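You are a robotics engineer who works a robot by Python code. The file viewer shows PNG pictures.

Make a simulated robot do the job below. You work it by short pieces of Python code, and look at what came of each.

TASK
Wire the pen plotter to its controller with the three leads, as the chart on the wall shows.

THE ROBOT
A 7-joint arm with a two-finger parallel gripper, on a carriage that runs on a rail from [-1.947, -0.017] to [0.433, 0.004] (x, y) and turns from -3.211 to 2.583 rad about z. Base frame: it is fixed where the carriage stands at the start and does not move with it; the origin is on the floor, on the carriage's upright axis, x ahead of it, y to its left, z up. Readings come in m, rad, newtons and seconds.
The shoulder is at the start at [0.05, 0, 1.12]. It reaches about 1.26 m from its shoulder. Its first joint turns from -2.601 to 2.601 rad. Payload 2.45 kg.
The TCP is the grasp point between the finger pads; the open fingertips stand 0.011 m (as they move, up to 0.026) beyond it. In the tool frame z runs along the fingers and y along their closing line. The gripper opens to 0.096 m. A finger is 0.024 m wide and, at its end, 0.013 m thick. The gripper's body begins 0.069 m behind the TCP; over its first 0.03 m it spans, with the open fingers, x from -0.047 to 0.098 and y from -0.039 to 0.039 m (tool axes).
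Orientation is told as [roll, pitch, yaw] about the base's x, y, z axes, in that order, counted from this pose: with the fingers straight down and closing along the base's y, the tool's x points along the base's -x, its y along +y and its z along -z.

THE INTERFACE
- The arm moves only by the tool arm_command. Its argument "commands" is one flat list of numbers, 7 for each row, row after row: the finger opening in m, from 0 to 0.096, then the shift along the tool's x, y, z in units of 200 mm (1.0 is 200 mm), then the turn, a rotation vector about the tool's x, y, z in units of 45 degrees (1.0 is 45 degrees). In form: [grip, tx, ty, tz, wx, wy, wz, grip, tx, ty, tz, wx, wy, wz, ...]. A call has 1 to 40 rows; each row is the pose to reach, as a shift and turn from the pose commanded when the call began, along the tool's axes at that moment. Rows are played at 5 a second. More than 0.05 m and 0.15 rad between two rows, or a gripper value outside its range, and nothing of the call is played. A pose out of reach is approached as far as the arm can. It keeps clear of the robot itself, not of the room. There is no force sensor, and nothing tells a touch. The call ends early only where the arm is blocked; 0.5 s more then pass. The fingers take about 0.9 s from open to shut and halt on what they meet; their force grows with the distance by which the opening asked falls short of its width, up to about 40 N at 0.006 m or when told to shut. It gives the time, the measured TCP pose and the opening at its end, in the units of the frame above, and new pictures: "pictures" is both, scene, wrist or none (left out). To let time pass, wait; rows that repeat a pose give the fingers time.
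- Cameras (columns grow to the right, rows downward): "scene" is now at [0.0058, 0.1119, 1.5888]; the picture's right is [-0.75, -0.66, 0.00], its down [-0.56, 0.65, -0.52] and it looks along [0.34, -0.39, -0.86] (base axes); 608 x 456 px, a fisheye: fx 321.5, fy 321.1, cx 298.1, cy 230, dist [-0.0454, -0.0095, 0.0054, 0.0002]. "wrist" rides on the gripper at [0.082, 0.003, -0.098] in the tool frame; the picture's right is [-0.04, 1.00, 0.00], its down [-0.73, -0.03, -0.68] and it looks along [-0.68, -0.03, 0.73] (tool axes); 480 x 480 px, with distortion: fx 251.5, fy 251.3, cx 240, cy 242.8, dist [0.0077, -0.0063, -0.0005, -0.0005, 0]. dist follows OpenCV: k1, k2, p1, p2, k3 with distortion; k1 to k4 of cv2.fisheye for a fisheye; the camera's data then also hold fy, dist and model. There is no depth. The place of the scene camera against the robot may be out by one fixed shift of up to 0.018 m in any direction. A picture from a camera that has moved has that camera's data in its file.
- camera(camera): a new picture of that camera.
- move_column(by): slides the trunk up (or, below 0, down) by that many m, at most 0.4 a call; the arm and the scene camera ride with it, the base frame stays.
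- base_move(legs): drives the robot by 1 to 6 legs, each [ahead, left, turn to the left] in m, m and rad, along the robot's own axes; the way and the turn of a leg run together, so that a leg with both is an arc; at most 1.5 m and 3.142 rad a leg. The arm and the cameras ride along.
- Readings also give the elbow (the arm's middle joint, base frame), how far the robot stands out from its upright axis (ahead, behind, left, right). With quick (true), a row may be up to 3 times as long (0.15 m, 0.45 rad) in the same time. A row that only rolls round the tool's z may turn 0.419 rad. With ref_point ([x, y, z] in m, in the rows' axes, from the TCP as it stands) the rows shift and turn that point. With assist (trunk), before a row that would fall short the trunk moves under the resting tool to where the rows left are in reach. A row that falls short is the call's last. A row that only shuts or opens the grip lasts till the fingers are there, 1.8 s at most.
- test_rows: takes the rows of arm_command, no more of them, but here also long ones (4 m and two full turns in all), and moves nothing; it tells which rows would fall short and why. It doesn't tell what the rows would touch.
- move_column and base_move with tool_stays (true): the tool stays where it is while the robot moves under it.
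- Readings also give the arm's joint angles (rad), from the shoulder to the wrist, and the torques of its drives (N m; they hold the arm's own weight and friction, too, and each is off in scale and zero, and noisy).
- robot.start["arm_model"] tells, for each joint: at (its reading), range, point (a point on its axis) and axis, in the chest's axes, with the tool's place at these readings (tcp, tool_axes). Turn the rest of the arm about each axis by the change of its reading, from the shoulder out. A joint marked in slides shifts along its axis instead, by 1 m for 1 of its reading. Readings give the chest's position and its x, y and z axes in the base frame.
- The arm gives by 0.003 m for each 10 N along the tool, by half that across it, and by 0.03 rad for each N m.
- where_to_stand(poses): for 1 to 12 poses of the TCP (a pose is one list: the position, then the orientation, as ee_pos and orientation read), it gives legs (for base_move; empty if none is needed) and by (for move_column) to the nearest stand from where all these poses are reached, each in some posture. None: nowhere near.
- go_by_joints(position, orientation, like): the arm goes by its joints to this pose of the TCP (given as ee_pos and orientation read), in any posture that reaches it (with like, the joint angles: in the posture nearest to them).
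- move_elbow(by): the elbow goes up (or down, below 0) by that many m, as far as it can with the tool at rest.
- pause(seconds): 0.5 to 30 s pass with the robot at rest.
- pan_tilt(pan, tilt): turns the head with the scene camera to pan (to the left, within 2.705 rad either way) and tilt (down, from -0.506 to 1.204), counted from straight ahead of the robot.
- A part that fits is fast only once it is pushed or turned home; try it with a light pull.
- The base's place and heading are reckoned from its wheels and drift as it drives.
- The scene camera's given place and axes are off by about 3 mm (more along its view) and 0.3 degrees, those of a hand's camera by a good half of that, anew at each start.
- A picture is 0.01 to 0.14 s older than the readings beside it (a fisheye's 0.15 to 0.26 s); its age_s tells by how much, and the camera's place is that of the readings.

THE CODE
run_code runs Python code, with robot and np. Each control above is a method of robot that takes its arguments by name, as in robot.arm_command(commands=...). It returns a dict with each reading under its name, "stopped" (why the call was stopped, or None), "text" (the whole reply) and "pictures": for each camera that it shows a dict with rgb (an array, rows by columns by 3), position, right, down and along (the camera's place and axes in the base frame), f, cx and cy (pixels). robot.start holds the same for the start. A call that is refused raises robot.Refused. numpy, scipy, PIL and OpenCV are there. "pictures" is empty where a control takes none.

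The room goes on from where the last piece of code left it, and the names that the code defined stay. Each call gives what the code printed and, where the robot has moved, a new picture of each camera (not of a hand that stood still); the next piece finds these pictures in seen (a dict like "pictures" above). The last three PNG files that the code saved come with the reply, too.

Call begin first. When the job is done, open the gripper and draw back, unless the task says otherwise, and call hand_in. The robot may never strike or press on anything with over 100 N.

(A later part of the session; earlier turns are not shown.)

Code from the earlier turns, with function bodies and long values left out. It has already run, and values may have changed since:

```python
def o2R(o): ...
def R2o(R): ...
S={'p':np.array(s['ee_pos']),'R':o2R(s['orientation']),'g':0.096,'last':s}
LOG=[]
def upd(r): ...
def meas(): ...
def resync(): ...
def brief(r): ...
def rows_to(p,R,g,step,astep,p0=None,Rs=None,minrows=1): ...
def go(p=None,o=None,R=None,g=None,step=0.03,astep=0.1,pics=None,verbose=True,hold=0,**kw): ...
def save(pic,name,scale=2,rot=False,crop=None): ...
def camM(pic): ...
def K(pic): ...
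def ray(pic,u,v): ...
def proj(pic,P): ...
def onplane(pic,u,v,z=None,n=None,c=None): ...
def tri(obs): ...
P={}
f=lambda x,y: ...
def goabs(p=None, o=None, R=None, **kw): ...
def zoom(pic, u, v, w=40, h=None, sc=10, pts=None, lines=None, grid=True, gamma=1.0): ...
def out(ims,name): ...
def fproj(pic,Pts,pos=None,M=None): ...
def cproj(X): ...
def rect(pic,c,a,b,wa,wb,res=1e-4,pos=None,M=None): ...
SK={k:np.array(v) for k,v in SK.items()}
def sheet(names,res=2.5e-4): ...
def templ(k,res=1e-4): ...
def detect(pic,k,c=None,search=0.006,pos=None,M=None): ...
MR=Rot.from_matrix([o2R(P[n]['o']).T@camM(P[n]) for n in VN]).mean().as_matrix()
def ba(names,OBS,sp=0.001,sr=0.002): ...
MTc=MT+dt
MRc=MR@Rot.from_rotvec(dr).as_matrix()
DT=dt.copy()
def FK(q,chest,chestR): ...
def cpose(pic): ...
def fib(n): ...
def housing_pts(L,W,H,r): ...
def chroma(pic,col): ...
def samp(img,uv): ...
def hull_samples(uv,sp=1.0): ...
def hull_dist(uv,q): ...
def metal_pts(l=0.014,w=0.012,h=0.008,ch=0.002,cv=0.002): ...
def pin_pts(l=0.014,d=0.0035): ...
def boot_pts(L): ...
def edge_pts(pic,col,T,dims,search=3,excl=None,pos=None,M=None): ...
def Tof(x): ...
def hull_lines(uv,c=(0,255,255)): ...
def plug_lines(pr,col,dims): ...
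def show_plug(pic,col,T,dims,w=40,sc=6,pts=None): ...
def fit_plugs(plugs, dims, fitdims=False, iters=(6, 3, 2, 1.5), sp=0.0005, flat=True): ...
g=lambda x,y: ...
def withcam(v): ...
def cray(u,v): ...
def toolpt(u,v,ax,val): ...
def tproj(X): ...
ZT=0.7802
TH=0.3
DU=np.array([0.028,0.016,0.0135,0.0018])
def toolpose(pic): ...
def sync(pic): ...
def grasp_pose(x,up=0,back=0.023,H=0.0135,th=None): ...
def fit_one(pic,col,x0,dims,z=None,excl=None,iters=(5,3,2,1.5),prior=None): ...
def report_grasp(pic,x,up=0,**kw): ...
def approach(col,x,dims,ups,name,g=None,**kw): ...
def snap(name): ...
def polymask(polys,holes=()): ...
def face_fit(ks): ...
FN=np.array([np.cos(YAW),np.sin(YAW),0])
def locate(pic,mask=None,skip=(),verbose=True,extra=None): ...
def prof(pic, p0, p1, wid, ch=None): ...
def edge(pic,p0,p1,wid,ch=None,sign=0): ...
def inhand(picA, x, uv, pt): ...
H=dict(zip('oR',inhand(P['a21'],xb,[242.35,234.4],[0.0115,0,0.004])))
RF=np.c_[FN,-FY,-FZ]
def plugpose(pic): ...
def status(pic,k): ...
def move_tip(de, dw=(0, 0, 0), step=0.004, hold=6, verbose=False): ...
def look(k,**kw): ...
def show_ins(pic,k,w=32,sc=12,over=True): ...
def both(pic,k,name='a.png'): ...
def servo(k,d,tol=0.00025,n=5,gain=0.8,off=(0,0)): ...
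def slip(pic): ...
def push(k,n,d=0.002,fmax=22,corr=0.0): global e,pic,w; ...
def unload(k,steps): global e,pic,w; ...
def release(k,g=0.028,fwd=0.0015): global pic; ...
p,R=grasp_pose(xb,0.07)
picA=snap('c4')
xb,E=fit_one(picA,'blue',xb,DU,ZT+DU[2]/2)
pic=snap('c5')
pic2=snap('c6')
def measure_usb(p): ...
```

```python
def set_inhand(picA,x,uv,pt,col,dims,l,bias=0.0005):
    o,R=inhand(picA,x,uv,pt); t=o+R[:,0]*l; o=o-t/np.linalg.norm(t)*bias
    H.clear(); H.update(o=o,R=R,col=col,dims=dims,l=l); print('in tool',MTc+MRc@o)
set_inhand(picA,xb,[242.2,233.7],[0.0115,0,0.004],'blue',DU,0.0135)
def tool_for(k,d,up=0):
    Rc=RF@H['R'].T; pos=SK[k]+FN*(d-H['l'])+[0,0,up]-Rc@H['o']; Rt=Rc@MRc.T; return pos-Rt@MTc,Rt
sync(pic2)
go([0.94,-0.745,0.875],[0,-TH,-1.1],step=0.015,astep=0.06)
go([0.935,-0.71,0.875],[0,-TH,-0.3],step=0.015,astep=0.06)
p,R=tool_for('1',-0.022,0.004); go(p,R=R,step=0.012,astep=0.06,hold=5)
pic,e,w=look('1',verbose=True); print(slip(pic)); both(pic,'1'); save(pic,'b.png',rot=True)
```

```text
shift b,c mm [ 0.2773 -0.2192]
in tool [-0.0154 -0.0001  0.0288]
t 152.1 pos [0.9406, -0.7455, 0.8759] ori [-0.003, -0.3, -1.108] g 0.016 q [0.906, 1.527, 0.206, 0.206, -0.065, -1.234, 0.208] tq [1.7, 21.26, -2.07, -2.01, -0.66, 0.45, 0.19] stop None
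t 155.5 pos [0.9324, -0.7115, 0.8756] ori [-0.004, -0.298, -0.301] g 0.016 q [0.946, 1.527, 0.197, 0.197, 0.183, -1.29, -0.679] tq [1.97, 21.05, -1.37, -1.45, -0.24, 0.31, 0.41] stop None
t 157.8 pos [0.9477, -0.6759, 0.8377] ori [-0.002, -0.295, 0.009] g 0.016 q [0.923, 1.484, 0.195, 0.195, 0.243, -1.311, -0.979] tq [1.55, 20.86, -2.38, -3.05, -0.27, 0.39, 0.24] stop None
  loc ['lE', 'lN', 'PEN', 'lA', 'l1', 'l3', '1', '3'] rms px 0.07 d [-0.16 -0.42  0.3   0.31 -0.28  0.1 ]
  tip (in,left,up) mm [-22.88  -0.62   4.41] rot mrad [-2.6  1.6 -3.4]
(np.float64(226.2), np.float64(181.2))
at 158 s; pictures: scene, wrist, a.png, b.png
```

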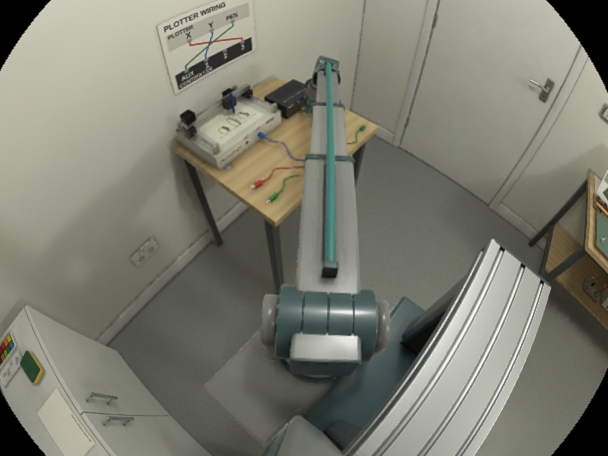

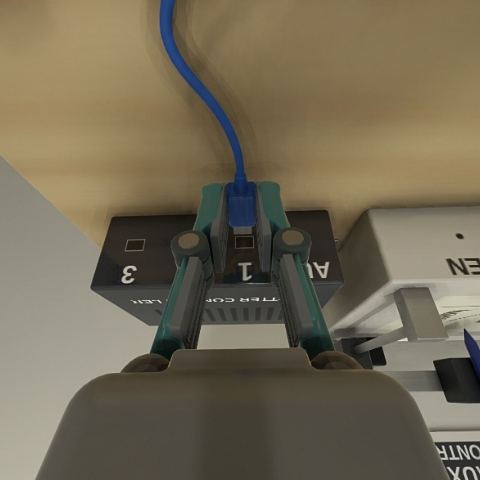

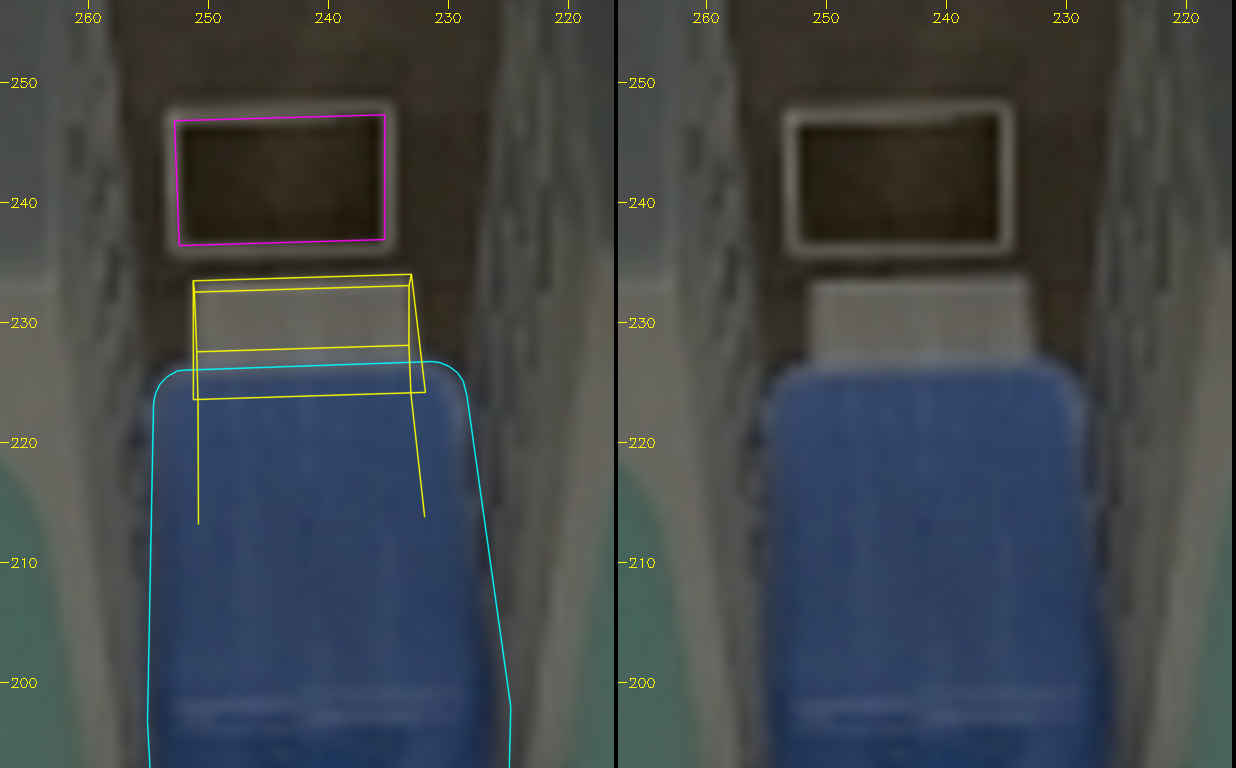

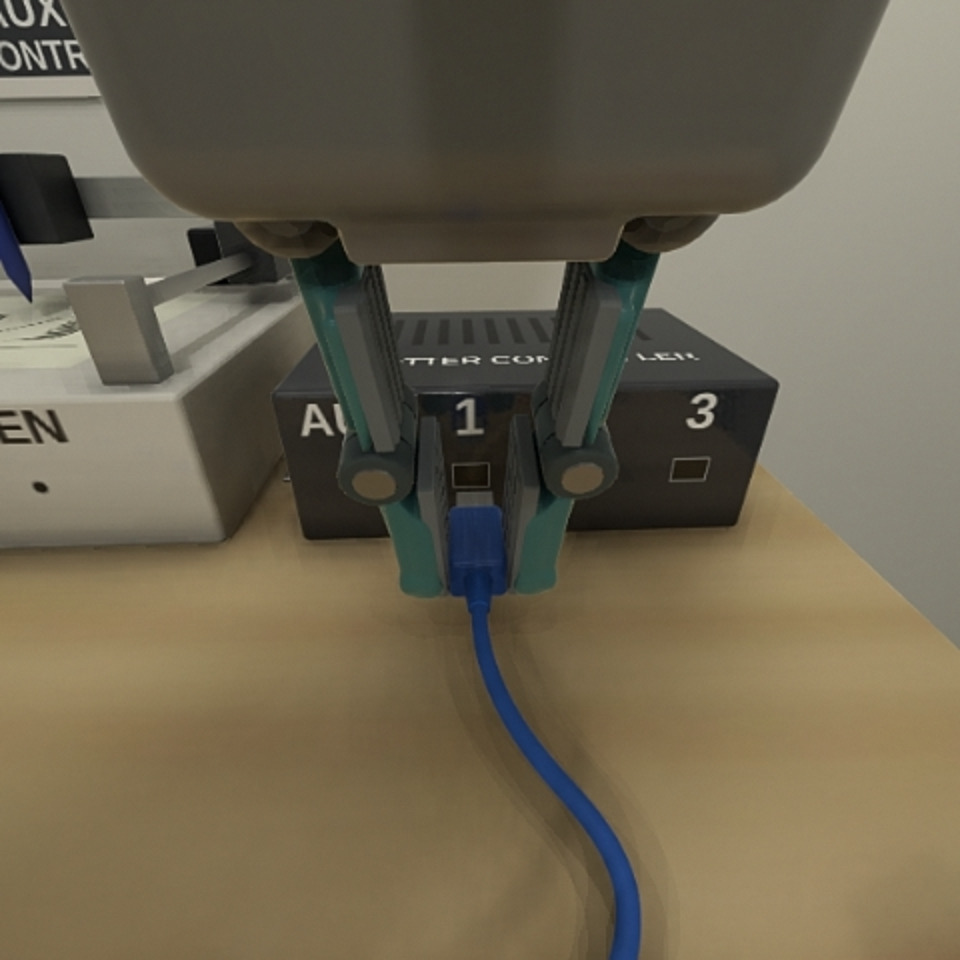

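```python
move_tip(np.array([-0.008,0,0])-e,-w+[0,-0.004,0]); pic,e,w=look('1',verbose=True)
move_tip(np.array([-0.004,0,0])-e); pic,e,w=look('1')
pic,e,w=servo('1',-0.002,tol=0.0003)
TQ0=np.array(S['last']['joint torques']); print(TQ0)
if abs(e[1])<0.0004 and abs(e[2])<0.0007: push('1',3,fmax=6)
both(pic,'1')
```

```text
loc ['lN', 'lA', 'l1', 'l3', '3'] rms px 0.05 d [-0.4  -0.09  0.42  0.53 -0.01 -0.55]
  tip (in,left,up) mm [-7.97 -0.32 -0.71] rot mrad [ 3.8 -4.4 -3.2]
  tip (in,left,up) mm [-4.21 -0.65 -0.75] rot mrad [ 4.2 -4.6 -1.6]
  tip (in,left,up) mm [-4.21 -0.65 -0.75] rot mrad [ 4.2 -4.6 -1.6]
  tip (in,left,up) mm [-2.66  0.7   0.18] rot mrad [ 3.3 -2.5 -3.4]
  tip (in,left,up) mm [-1.15  0.52  0.15] rot mrad [ 3.4 -2.7 -3.9]
  tip (in,left,up) mm [-1.91 -0.16  0.11] rot mrad [ 3.8 -2.6 -2.9]
[ 1.83 21.2  -3.01 -2.41 -0.25  0.23  0.3 ]
  tip (in,left,up) mm [-1.91 -0.16  0.11] rot mrad [ 3.8 -2.6 -2.9]
  tip (in,left,up) mm [ 0.27  0.4  -0.04] rot mrad [ 3.6 -2.5 -2.8]
   adv 2.17  F~0.5 (np.float64(226.4), np.float64(181.4)) [ 2.49 20.63 -3.06 -2.98 -0.37  0.27  0.34] 0.016
  tip (in,left,up) mm [1.82 0.08 0.24] rot mrad [ 4.  -3.2 -2.9]
   adv 1.55  F~0.7 (np.float64(226.3), np.float64(181.4)) [ 1.67 20.79 -3.02 -2.69 -0.4   0.14  0.21] 0.016
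  tip (in,left,up) mm [ 3.26 -0.13  0.28] rot mrad [ 4.   1.6 -4. ]
   adv 1.45  F~3.1 (np.float64(226.4), np.float64(181.4)) [ 0.17 22.85 -1.8  -2.07  0.08  0.87  0.22] 0.016
at 172 s; pictures: scene, wrist, a.png
```

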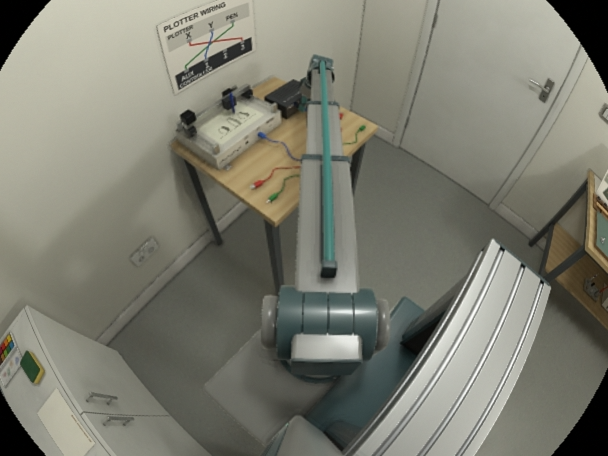

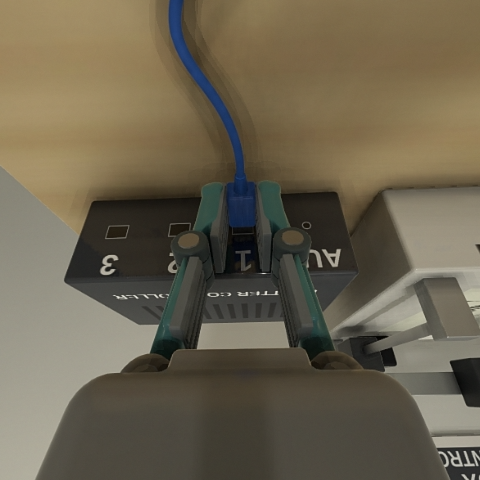

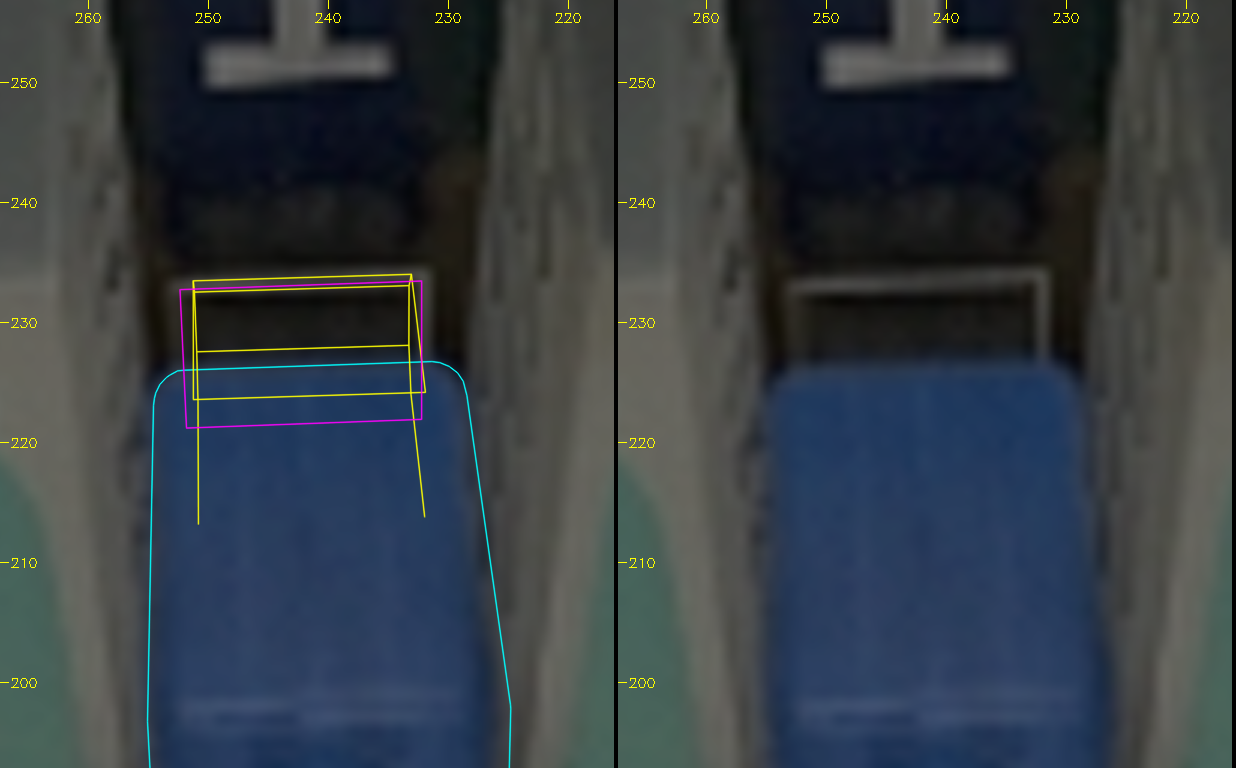

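```python
TQ0=np.array([2.0,21,-3,-2.6,-0.32,0.25,0.28])
push('1',10,fmax=16.5)
both(pic,'1')
```

```text
tip (in,left,up) mm [ 3.26 -0.13  0.28] rot mrad [ 4.   1.6 -4. ]
  tip (in,left,up) mm [5.22 0.06 0.24] rot mrad [ 1.4  2.1 -5.4]
   adv 1.96  F~4.0 (np.float64(226.4), np.float64(181.4)) [-0.93 21.84 -2.14 -1.65  0.54  0.62  0.27] 0.016
  tip (in,left,up) mm [ 6.78 -0.03  0.22] rot mrad [ 3.9  1.  -3.4]
   adv 1.56  F~4.5 (np.float64(226.3), np.float64(181.4)) [-0.22 22.65 -0.06 -1.1   0.31  1.09  0.32] 0.016
  tip (in,left,up) mm [ 7.34 -0.14  0.21] rot mrad [ 4.1  0.4 -3.4]
   adv 0.56  F~5.2 (np.float64(226.2), np.float64(181.4)) [-1.12 20.97  1.11  0.33  0.42  1.21  0.27] 0.016
  tip (in,left,up) mm [ 8.37 -0.37  0.2 ] rot mrad [ 5.3  7.7 -2.9]
   adv 1.03  F~9.0 (np.float64(226.4), np.float64(181.4)) [-1.85 22.93  2.35  2.07  0.95  1.95  0.26] 0.016
  tip (in,left,up) mm [ 8.83 -0.41  0.2 ] rot mrad [ 4.1  5.1 -4.3]
   adv 0.46  F~8.9 (np.float64(226.3), np.float64(181.4)) [-3.51 22.08  2.76  2.13  1.11  1.79  0.31] 0.016
  tip (in,left,up) mm [12.19 -0.49  0.23] rot mrad [ 6.3  2.6 -1.1]
   adv 3.36  F~8.5 (np.float64(226.3), np.float64(181.4)) [-2.29 23.27  2.44  2.72  0.66  2.    0.22] 0.016
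  tip (in,left,up) mm [13.16 -0.51  0.16] rot mrad [ 6.3  4.8 -2.4]
   adv 0.98  F~9.6 (np.float64(226.4), np.float64(181.4)) [-2.15 22.85  3.58  2.55  0.86  2.17  0.25] 0.016
  tip (in,left,up) mm [13.15 -0.52  0.13] rot mrad [ 6.   8.8 -2.7]
   adv -0.01  F~12.8 (np.float64(226.4), np.float64(181.4)) [-5.5  23.11  5.67  4.75  1.6   2.57  0.34] 0.016
  tip (in,left,up) mm [13.19 -0.53  0.06] rot mrad [ 6.4 15.6 -2. ]
   adv 0.03  F~17.9 (np.float64(226.2), np.float64(181.4)) [-7.59 23.55  7.91  6.99  2.28  3.56  0.51] 0.016
at 188 s; pictures: scene, wrist, a.png
```

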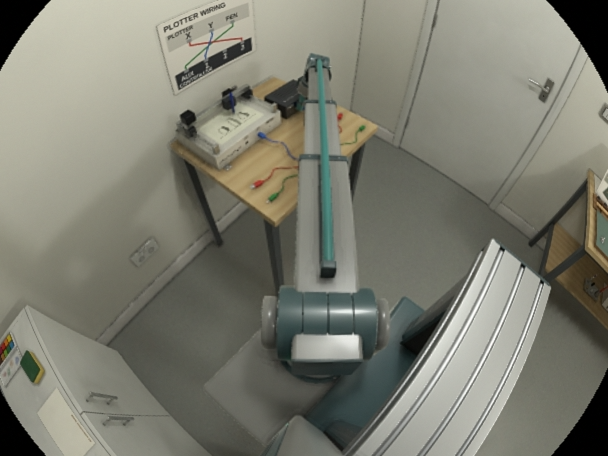

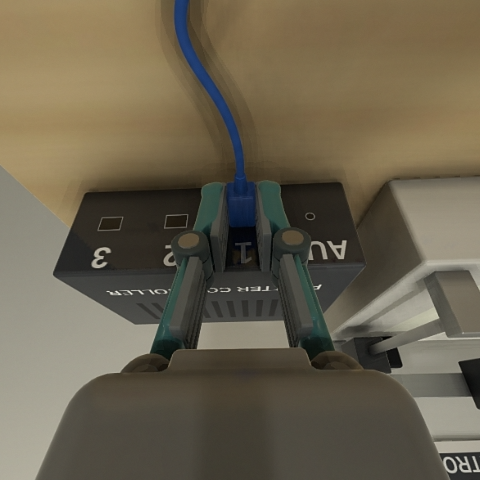

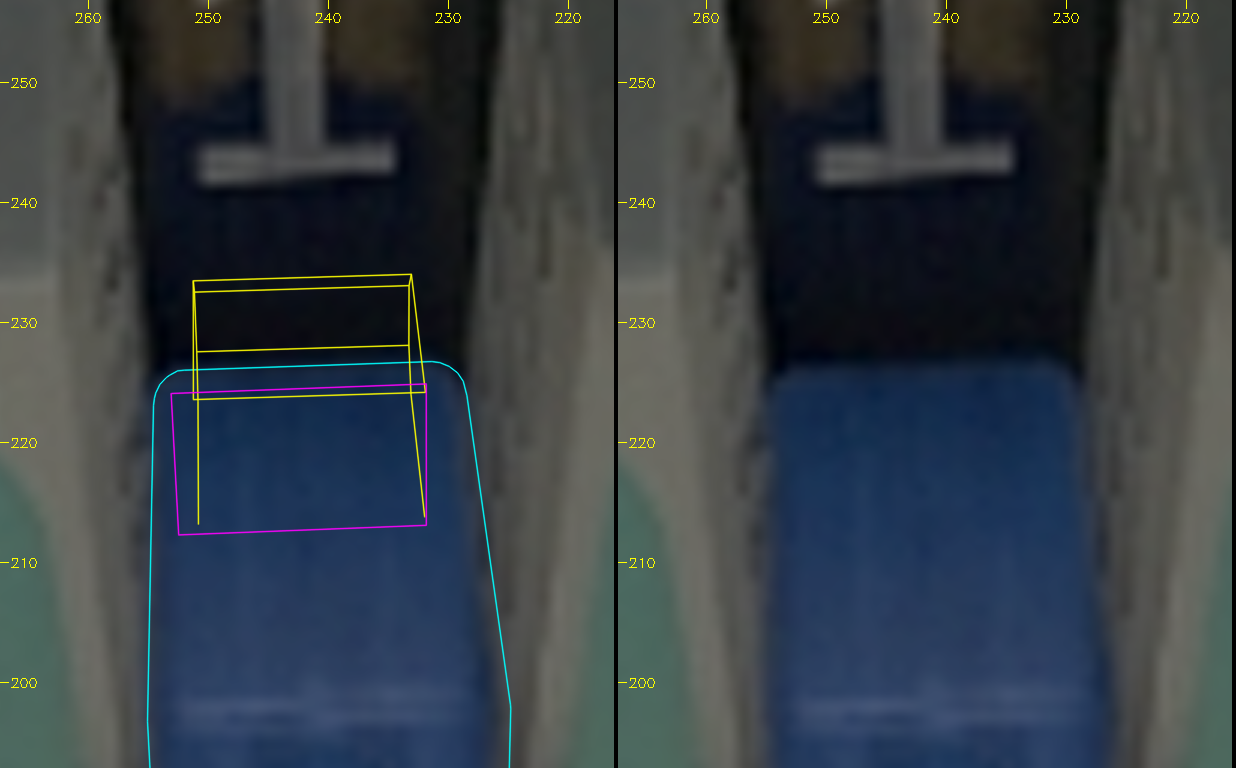

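```python
unload('1',[0.004,0.003,0.002,0.001])
```

```text
tip (in,left,up) mm [13.32 -0.52  0.16] rot mrad [ 5.9  2.5 -1.4]
   Fsigned 9.1 (np.float64(226.3), np.float64(181.4)) [-1.84 22.6   3.02  2.73  0.78  2.1   0.35]
  tip (in,left,up) mm [13.23 -0.52  0.19] rot mrad [ 4.8 -1.1 -1.7]
   Fsigned 3.8 (np.float64(226.2), np.float64(181.4)) [-0.05 22.82 -1.06 -0.16  0.08  1.07  0.36]
  tip (in,left,up) mm [13.26 -0.54  0.17] rot mrad [ 4.9 -5.2 -1. ]
   Fsigned -0.3 (np.float64(226.3), np.float64(181.4)) [ 3.95 21.51 -1.71 -2.14 -0.68  0.41  0.3 ]
  tip (in,left,up) mm [13.28 -0.56  0.16] rot mrad [ 5.2 -5.5 -0.9]
   Fsigned -0.1 (np.float64(226.2), np.float64(181.4)) [ 3.91 21.67 -2.82 -2.25 -0.81  0.55  0.24]
at 195 s; pictures: scene, wrist
```

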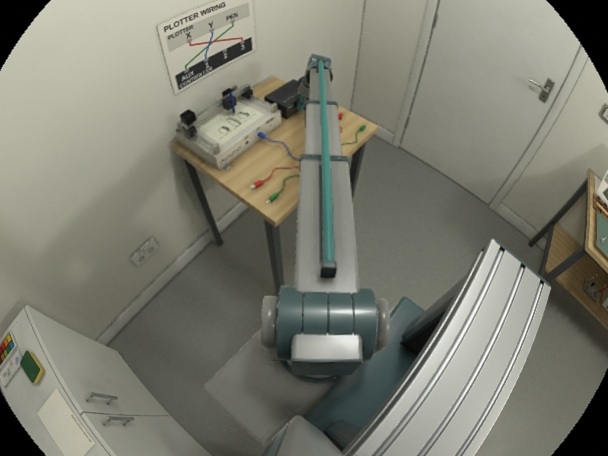

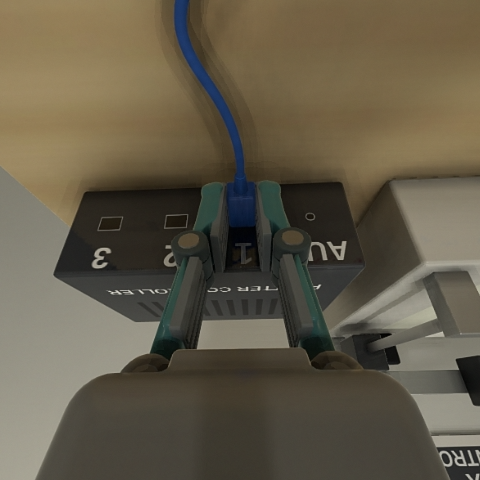

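```python
unload('1',[0.0015])
if e[0]>0.0128:
    release('1'); LOG.append(('1',dict(H)))
    go(g=0.096,hold=3); pic=snap('after2'); save(pic,'a.png',rot=True)
    go([0.84,-0.53,1.10],[0,0.1,0],hold=3); pic=snap('ov2'); save(pic,'b.png',rot=True)
```

```text
tip (in,left,up) mm [13.23 -0.55  0.22] rot mrad [ 5.7 -7.8 -1. ]
   Fsigned -2.7 (np.float64(226.3), np.float64(181.5)) [ 5.64 22.07 -4.33 -4.37 -1.12  0.01  0.31]
t 200.1 pos [0.9824, -0.6753, 0.835] ori [-0.002, -0.298, 0.007] g 0.0279 q [0.892, 1.48, 0.206, 0.206, 0.243, -1.299, -0.951] tq [2.67, 21.05, -2.83, -2.88, -0.38, 0.31, 0.31] stop None
t 201.8 pos [0.9741, -0.6759, 0.8636] ori [-0.002, -0.298, 0.007] g 0.0279 q [0.901, 1.513, 0.201, 0.201, 0.241, -1.333, -0.951] tq [2.38, 21.71, -1.32, -1.64, -0.38, 0.17, 0.27] stop None
t 202.6 pos [0.9537, -0.6753, 0.8844] ori [-0.002, -0.298, 0.007] g 0.0279 q [0.918, 1.538, 0.195, 0.195, 0.243, -1.36, -0.963] tq [1.75, 20.6, -1.43, -2.05, -0.43, 0.22, 0.29] stop None
t 204.4 pos [0.9535, -0.6752, 0.8847] ori [-0.002, -0.298, 0.007] g 0.0958 q [0.918, 1.538, 0.195, 0.195, 0.243, -1.361, -0.963] tq [2.7, 20.63, -1.44, -1.41, -0.26, 0.29, 0.19] stop None
t 207.1 pos [0.8369, -0.5326, 1.0999] ori [0.004, 0.098, 0.006] g 0.0958 q [0.834, 1.836, 0.143, 0.143, -0.073, -1.902, -0.869] tq [1.8, 17.03, 9.69, 4.89, -0.71, -0.25, 0.2] stop None
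at 207 s; pictures: scene, wrist, a.png, b.png
```

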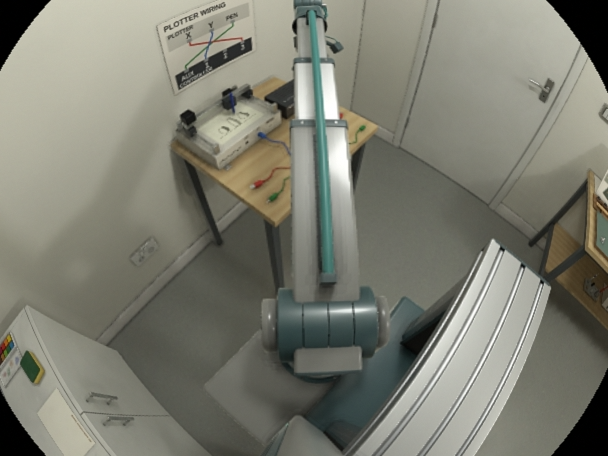

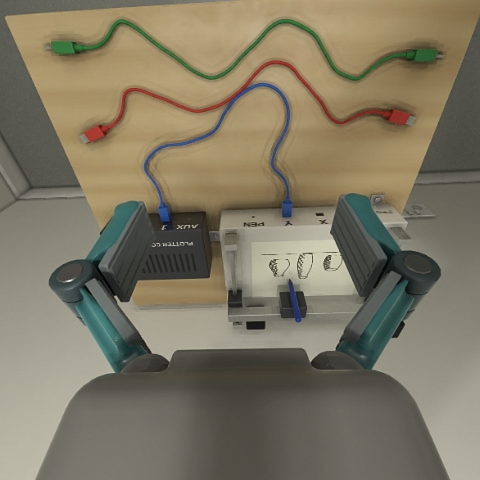

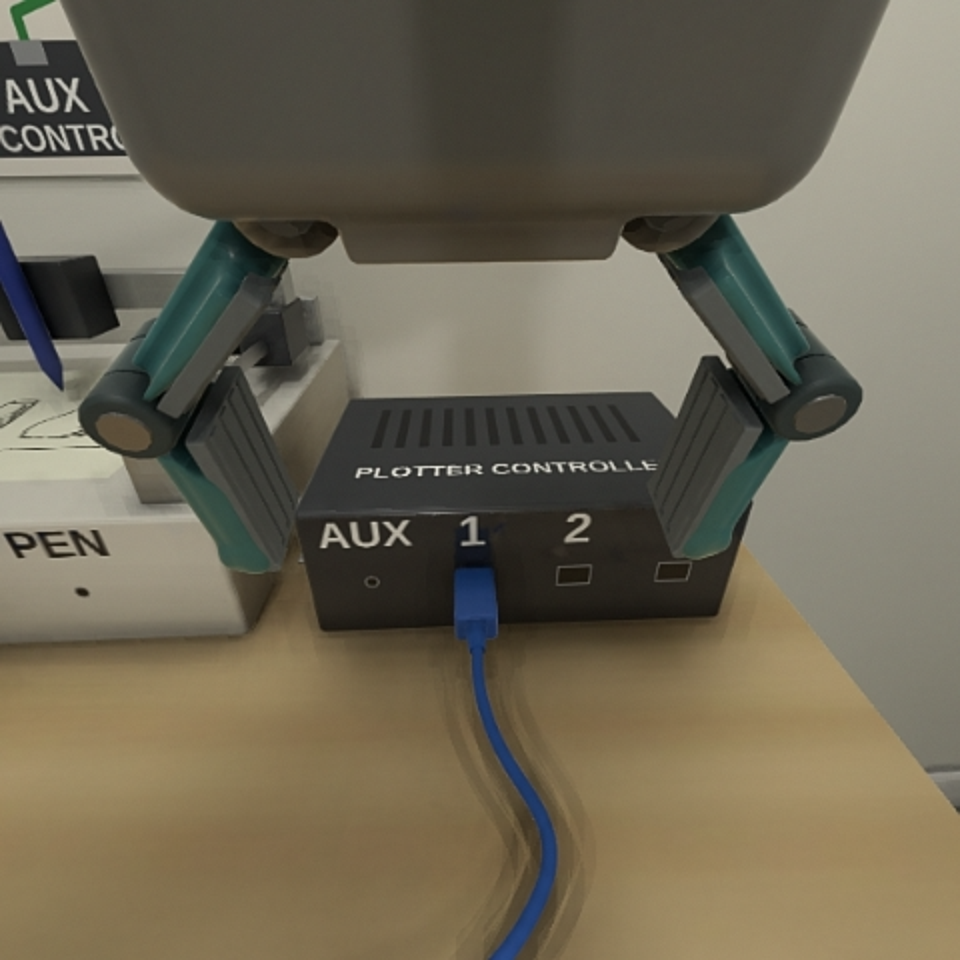

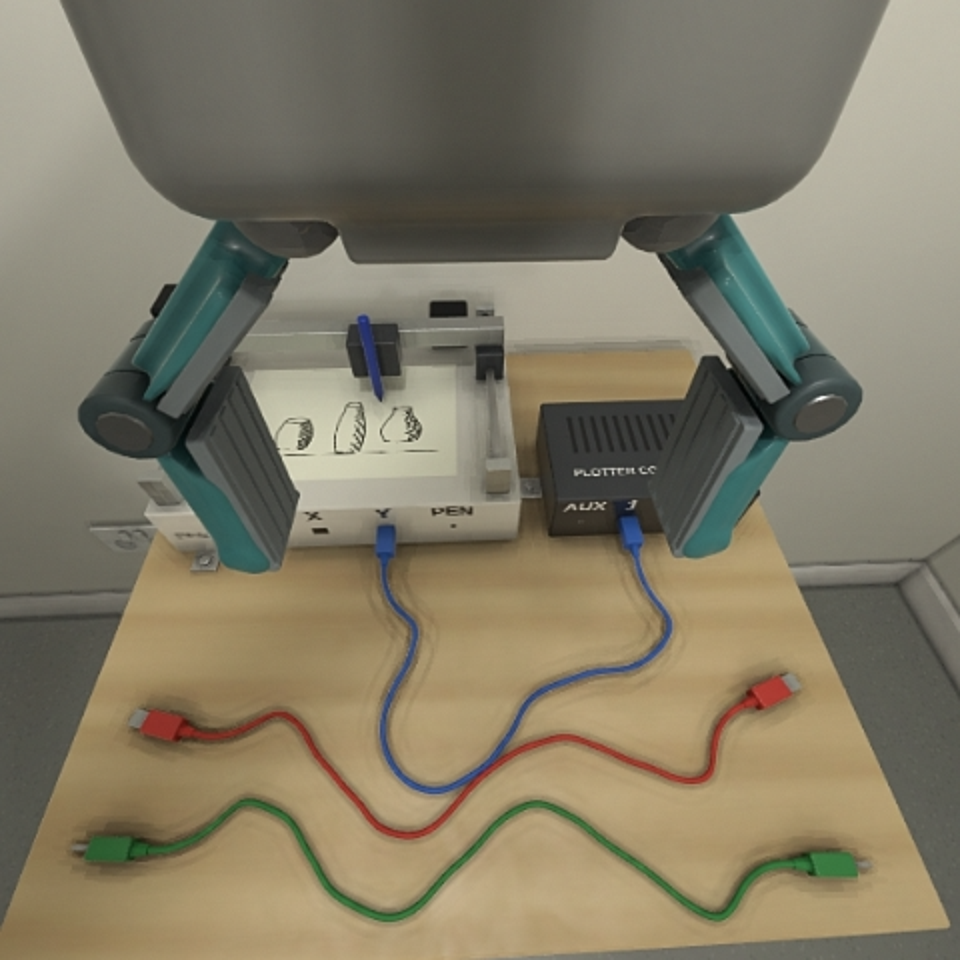

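```python
def guess(pic,front,rear):
    a=onplane(pic,*f(*front),0.789); b=onplane(pic,*f(*rear),0.789); d=a-b
    return np.array([a[0],a[1],0.787,np.arctan2(d[1],d[0]),0,0])
xr=guess(P['ov2'],(147,721),(181,727)); print(xr,guess(P['ov2'],(787,685),(755,696)))
sync(pic); go([0.86,-0.38,0.96],[0,-0.2,0.9],g=0.032)
p,R=grasp_pose(xr,0.05); go(p,R=R,hold=4); pic=snap('d0')
xr,E=fit_one(pic,'red',xr,DU,ZT+DU[2]/2,iters=(8,5,3,2,1.5)); report_grasp(pic,xr,0.05)
xr,E,pic=approach('red',xr,DU,[0.022],'d1')
out(show_plug(pic,'red',Tof(xr),DU,55,8,E),'a.png')
```

```text
[ 0.8556 -0.2818  0.787   1.3859  0.      0.    ] [ 0.8647 -0.7757  0.787  -1.3197  0.      0.    ]
t 209.7 pos [0.8621, -0.3809, 0.9592] ori [-0.002, -0.2, 0.901] g 0.0325 q [0.733, 1.655, 0.08, 0.08, 0.202, -1.665, -1.623] tq [2.19, 14.88, 3.49, 1.11, -0.29, 0.05, 0.19] stop None
t 211.6 pos [0.8538, -0.3057, 0.86] ori [-0.001, -0.301, 1.385] g 0.0325 q [0.667, 1.482, 0.068, 0.068, 0.264, -1.625, -2.065] tq [2.26, 14.98, -3.09, -3.03, -0.28, -0.3, 0.25] stop None
plug [ 0.8569 -0.2854  0.7869  1.331   0.0001 -0.0007] err(a,b,c) mm [-2.7359  2.3997  0.0332] rot [-0.0011 -0.001  -0.0555]
t 213.3 pos [0.8517, -0.306, 0.8331] ori [0.0, -0.302, 1.33] g 0.0325 q [0.674, 1.435, 0.068, 0.068, 0.271, -1.567, -2.028] tq [1.81, 13.96, -4.59, -3.4, -0.35, -0.13, 0.28] stop None
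plug [ 0.8575 -0.2844  0.7869  1.3272  0.0002 -0.0024] err(a,b,c) mm [-0.8697  0.1218  0.1407] rot [-0.0008  0.0008 -0.0035]
at 213 s; pictures: scene, wrist, a.png
```

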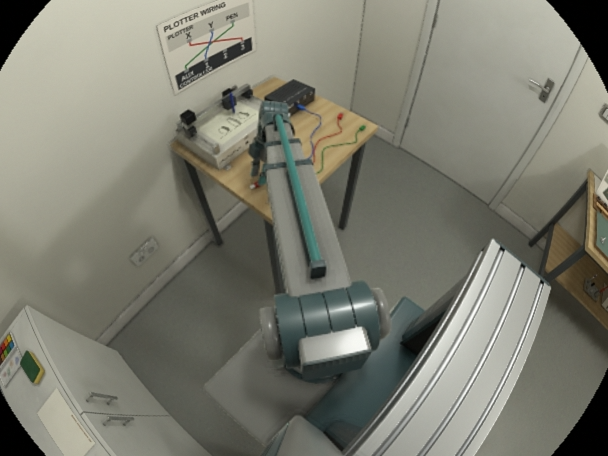

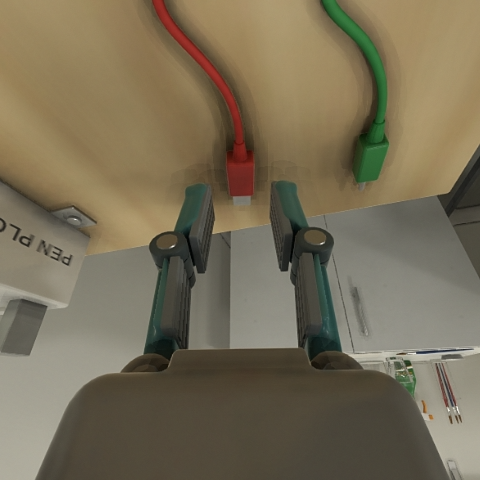

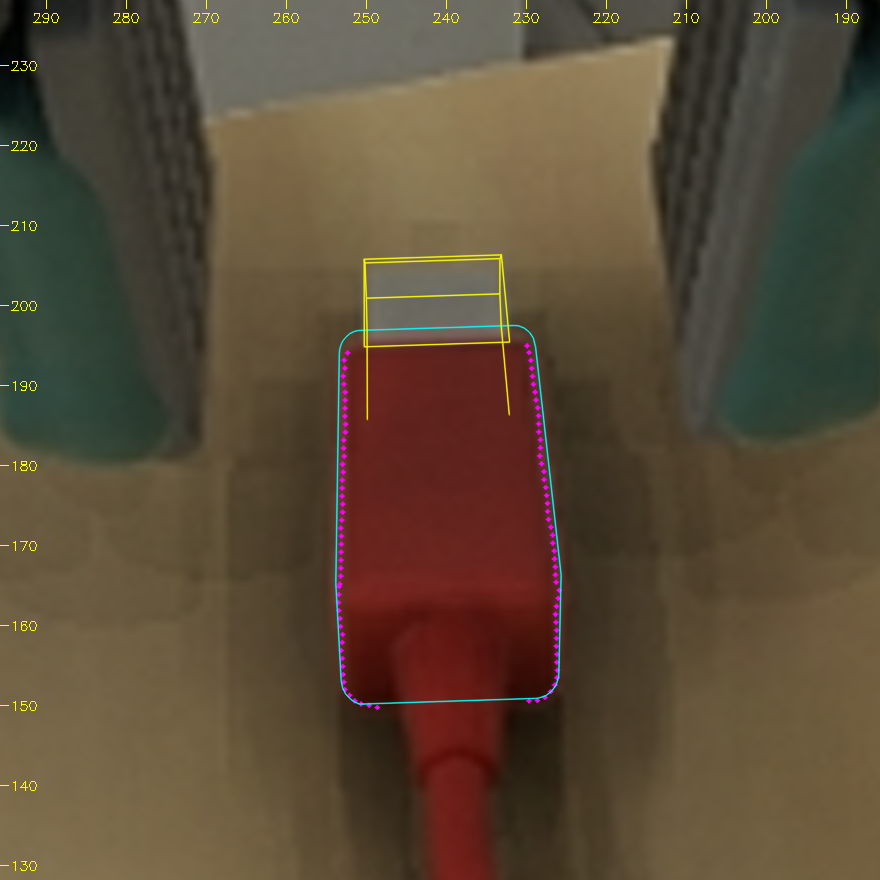

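```python
xr,E,picA=approach('red',xr,DU,[0.007,0.0005],'d2')
p_,R_=toolpose(picA); gp,gR=grasp_pose(xr)
if np.linalg.norm(gp-p_)>0.0013: xr,E,picA=approach('red',xr,DU,[0.0002],'d3')
sync(picA); go(g=0.02,hold=4); picA=snap('d4'); xr,E=fit_one(picA,'red',xr,DU,ZT+DU[2]/2); report_grasp(picA,xr)
go(g=0.0,hold=5); pic=snap('d5')
go(S['p']+[0,0,0.04],step=0.01,hold=3); pic2=snap('d6')
def measure_usb(p,ch=[0,1,-1.2]):
    t=edge(p,(242.5,229),(242.5,239),5,ch,1); L=edge(p,(248,230.5),(255,230.5),1.5,ch,1); R_=edge(p,(238,231),(230,231),1.5,ch,1)
    print('tip',t,'L',L,'R',R_,'slip',slip(p)); return (L[0][0]+R_[0][0])/2,t[0][1]
H['col']='red'
for n in ['d4','d5','d6']: measure_usb(P[n],[1,0,-1])
out([zoom(pic,242,210,35,40,9),zoom(pic2,242,210,35,40,9)],'a.png')
```

```text
t 214.6 pos [0.8513, -0.3059, 0.8181] ori [0.004, -0.301, 1.331] g 0.0325 q [0.677, 1.41, 0.068, 0.068, 0.271, -1.545, -2.039] tq [2.58, 14.15, -4.74, -4.41, -0.39, -0.15, 0.17] stop None
plug [ 0.8577 -0.283   0.7869  1.3333  0.0002 -0.0035] err(a,b,c) mm [ 1.1677 -0.9469 -0.6156] rot [0.0009 0.0008 0.0017]
t 215.7 pos [0.8523, -0.3062, 0.8101] ori [0.004, -0.301, 1.331] g 0.0325 q [0.674, 1.398, 0.07, 0.07, 0.271, -1.532, -2.039] tq [1.46, 14.42, -5.87, -4.12, -0.28, -0.15, 0.37] stop None
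plug [ 0.8573 -0.2838  0.7869  1.332   0.0001 -0.01  ] err(a,b,c) mm [-0.4459  1.1964  1.0331] rot [-0.0016 -0.0009  0.0018]
t 216.6 pos [0.8519, -0.3054, 0.8101] ori [0.004, -0.301, 1.331] g 0.0325 q [0.674, 1.398, 0.07, 0.07, 0.271, -1.531, -2.039] tq [1.96, 14.29, -5.54, -3.91, -0.22, -0.3, 0.33] stop None
plug [ 0.8574 -0.2837  0.7869  1.3264  0.0003 -0.0144] err(a,b,c) mm [-0.8526  0.436   0.5339] rot [-0.0029  0.0009 -0.004 ]
t 218.2 pos [0.8503, -0.3067, 0.812] ori [0.004, -0.301, 1.331] g 0.0204 q [0.674, 1.398, 0.07, 0.07, 0.271, -1.532, -2.039] tq [2.37, 15.12, -5.29, -5.12, -0.33, -0.17, 0.21] stop None
plug [ 0.8566 -0.2834  0.7869  1.3349  0.0003 -0.0157] err(a,b,c) mm [ 0.685   0.0034 -1.4097] rot [-0.0027  0.0008  0.0051]
t 220.0 pos [0.8503, -0.3067, 0.812] ori [0.004, -0.301, 1.331] g 0.0164 q [0.674, 1.4, 0.07, 0.07, 0.271, -1.532, -2.039] tq [1.61, 13.75, -5.81, -4.37, -0.28, -0.02, 0.15] stop None
t 221.5 pos [0.85, -0.3074, 0.8505] ori [0.0, -0.301, 1.329] g 0.0164 q [0.677, 1.464, 0.066, 0.066, 0.271, -1.597, -2.025] tq [2.39, 14.66, -2.61, -2.56, -0.19, -0.23, 0.3] stop None
tip (array([242.5, 231.2]), np.float32(1.2918029)) L (array([251.2, 230.5]), np.float32(0.7177038)) R (array([233., 231.]), np.float32(0.78532046)) slip (np.float64(223.5), np.float64(177.6))
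tip (array([242.5, 231.2]), np.float32(1.2646326)) L (array([251.5, 230.5]), np.float32(0.74898136)) R (array([232.8, 231. ]), np.float32(0.69083637)) slip (np.float64(223.5), np.float64(177.8))
tip (array([242.5, 231.2]), np.float32(0.040951565)) L (array([251.7, 230.5]), np.float32(0.0642105)) R (array([233.8, 231. ]), np.float32(0.037381917)) slip (np.float64(223.5), np.float64(177.5))
at 222 s; pictures: scene, wrist, a.png
```

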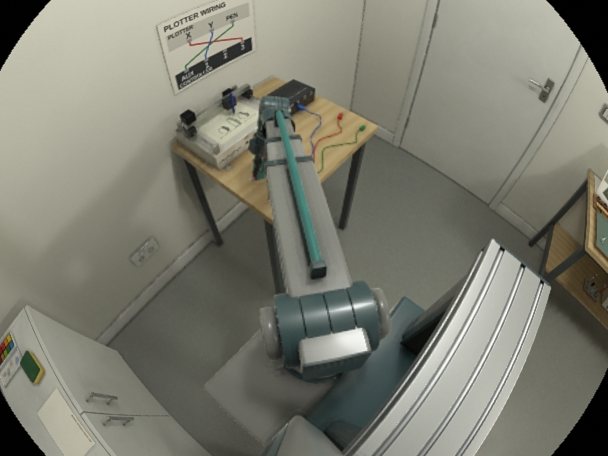

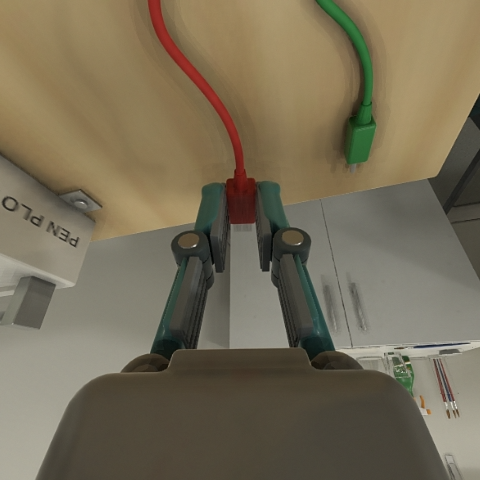

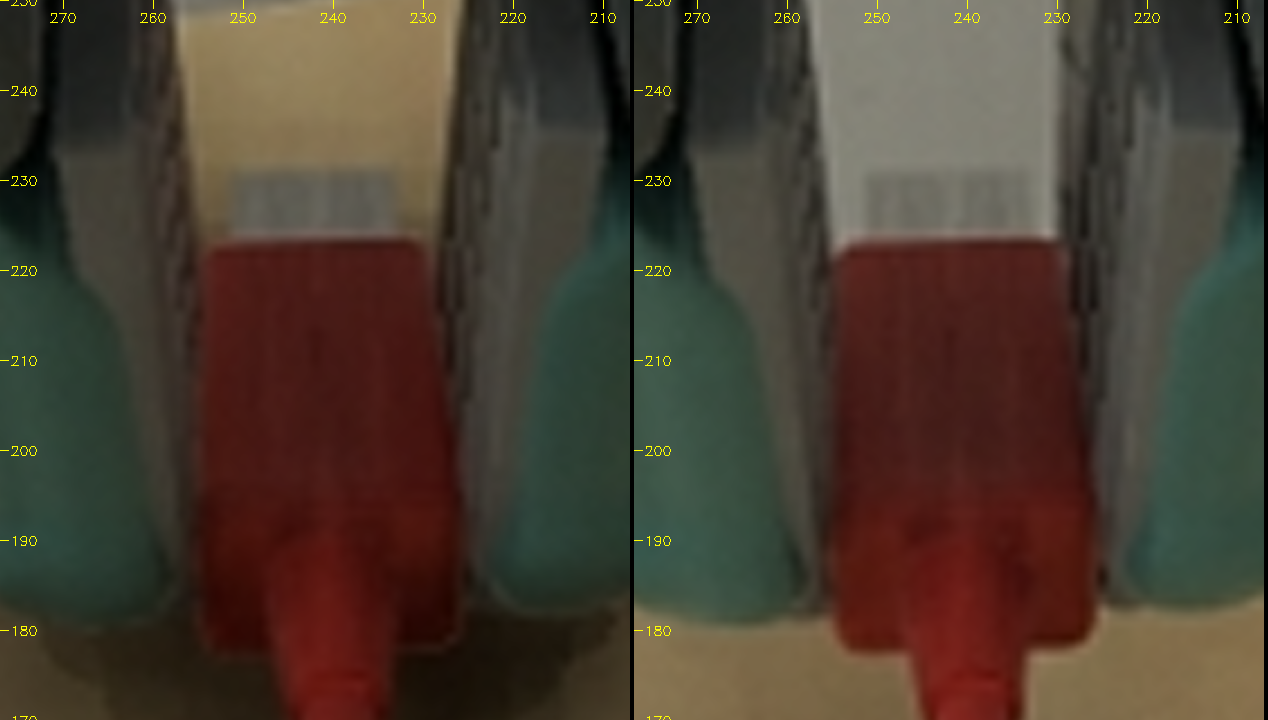

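```python
for n in ['d20','d21','d30','d4','a21','b0','c22','c30','c4']:
    p=P[n]; pf,Rf=FK(p['q'],np.array([0.3283,0.0014,1.1197]),np.array([[1.0, -0.0059, 0.0], [0.0059, 1.0, 0.0], [0.0, 0.0, 1.0]]))
    Rt=camM(p)@MR.T
    print(n,'ee z',p['ee'][2],'cam z',(p['position']+Rt@DT-Rt@MTc)[2].round(4),'fk z',pf[2].round(4),'tip v',edge(p,(242.5,218 if n=='d20' else 228),(242.5,239),5,[1,0,-1],1)[0][1].round(1),'L',edge(p,(247,229),(256,229),1,[1,0,-1],1)[0][0].round(1))
```

```text
d20 ee z 0.8181 cam z 0.8173 fk z 0.8175 tip v 223.6 L 249.0
d21 ee z 0.8101 cam z 0.809 fk z 0.8097 tip v 232.1 L 252.6
d30 ee z 0.8101 cam z 0.8094 fk z 0.8096 tip v 231.6 L 251.7
d4 ee z 0.812 cam z 0.811 fk z 0.8097 tip v 231.2 L 251.3
a21 ee z 0.81 cam z 0.8104 fk z 0.8099 tip v 233.0 L 251.6
b0 ee z 0.8083 cam z 0.8096 fk z 0.8086 tip v 234.4 L 251.8
c22 ee z 0.8102 cam z 0.8096 fk z 0.8098 tip v 231.8 L 250.5
c30 ee z 0.8095 cam z 0.8107 fk z 0.8098 tip v 233.8 L 251.1
c4 ee z 0.8095 cam z 0.8106 fk z 0.8098 tip v 233.8 L 250.8
at 222 s; pictures: none, as the robot has not moved
```

```python
sync(pic2); p0,R0_=toolpose(P['d30']); p0=p0.copy(); p0[2]=0.8103
go(p0+[0,0,0.006],R=R0_,step=0.008,hold=3); pic=snap('d7'); sync(pic)
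go(p0,R=R0_,step=0.003,hold=4); go(g=0.028,hold=4); pic=snap('d8')
xr,E=fit_one(pic,'red',xr,DU,ZT+DU[2]/2); report_grasp(pic,xr,back=0.0243); measure_usb(pic,[1,0,-1])
xr,E,picA=approach('red',xr,DU,[0.0002],'d9',back=0.0243); measure_usb(picA,[1,0,-1])
out(show_plug(picA,'red',Tof(xr),DU,55,8,E),'a.png')
```

```text
t 223.2 pos [0.8547, -0.304, 0.8169] ori [0.002, -0.301, 1.329] g 0.0164 q [0.668, 1.41, 0.068, 0.068, 0.272, -1.541, -2.03] tq [2.08, 14.06, -4.43, -3.83, -0.28, -0.06, 0.19] stop None
t 224.7 pos [0.8508, -0.3054, 0.8108] ori [0.002, -0.301, 1.329] g 0.0164 q [0.674, 1.398, 0.068, 0.068, 0.271, -1.532, -2.039] tq [2.22, 14.26, -5.44, -3.82, -0.23, -0.09, 0.28] stop None
t 226.3 pos [0.8508, -0.3055, 0.8108] ori [-0.004, -0.307, 1.331] g 0.0279 q [0.677, 1.398, 0.068, 0.068, 0.279, -1.531, -2.044] tq [1.83, 14.54, -5.59, -5.65, -0.27, -0.08, 0.31] stop None
plug [ 0.857  -0.2827  0.7869  1.3327  0.0003 -0.0178] err(a,b,c) mm [-0.8633  0.1064 -1.0985] rot [0.0049 0.0069 0.0019]
tip (array([242.5, 230.5]), np.float32(1.3128222)) L (array([251.4, 230.5]), np.float32(0.5606238)) R (array([233.1, 231. ]), np.float32(0.541077)) slip (np.float64(223.0), np.float64(177.4))
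t 227.2 pos [0.8501, -0.3051, 0.8092] ori [0.003, -0.299, 1.331] g 0.0279 q [0.675, 1.396, 0.068, 0.068, 0.271, -1.531, -2.04] tq [1.62, 14.28, -5.73, -3.78, -0.33, -0.15, 0.23] stop None
plug [ 0.8559 -0.283   0.7869  1.3411  0.0006 -0.0214] err(a,b,c) mm [-0.8558 -0.3661  1.1339] rot [-0.0015  0.0008  0.0118]
tip (array([242.5, 232.9]), np.float32(1.3978013)) L (array([250.4, 230.5]), np.float32(1.091013)) R (array([232.5, 231. ]), np.float32(1.2122504)) slip (np.float64(225.5), np.float64(180.3))
at 227 s; pictures: scene, wrist, a.png
```

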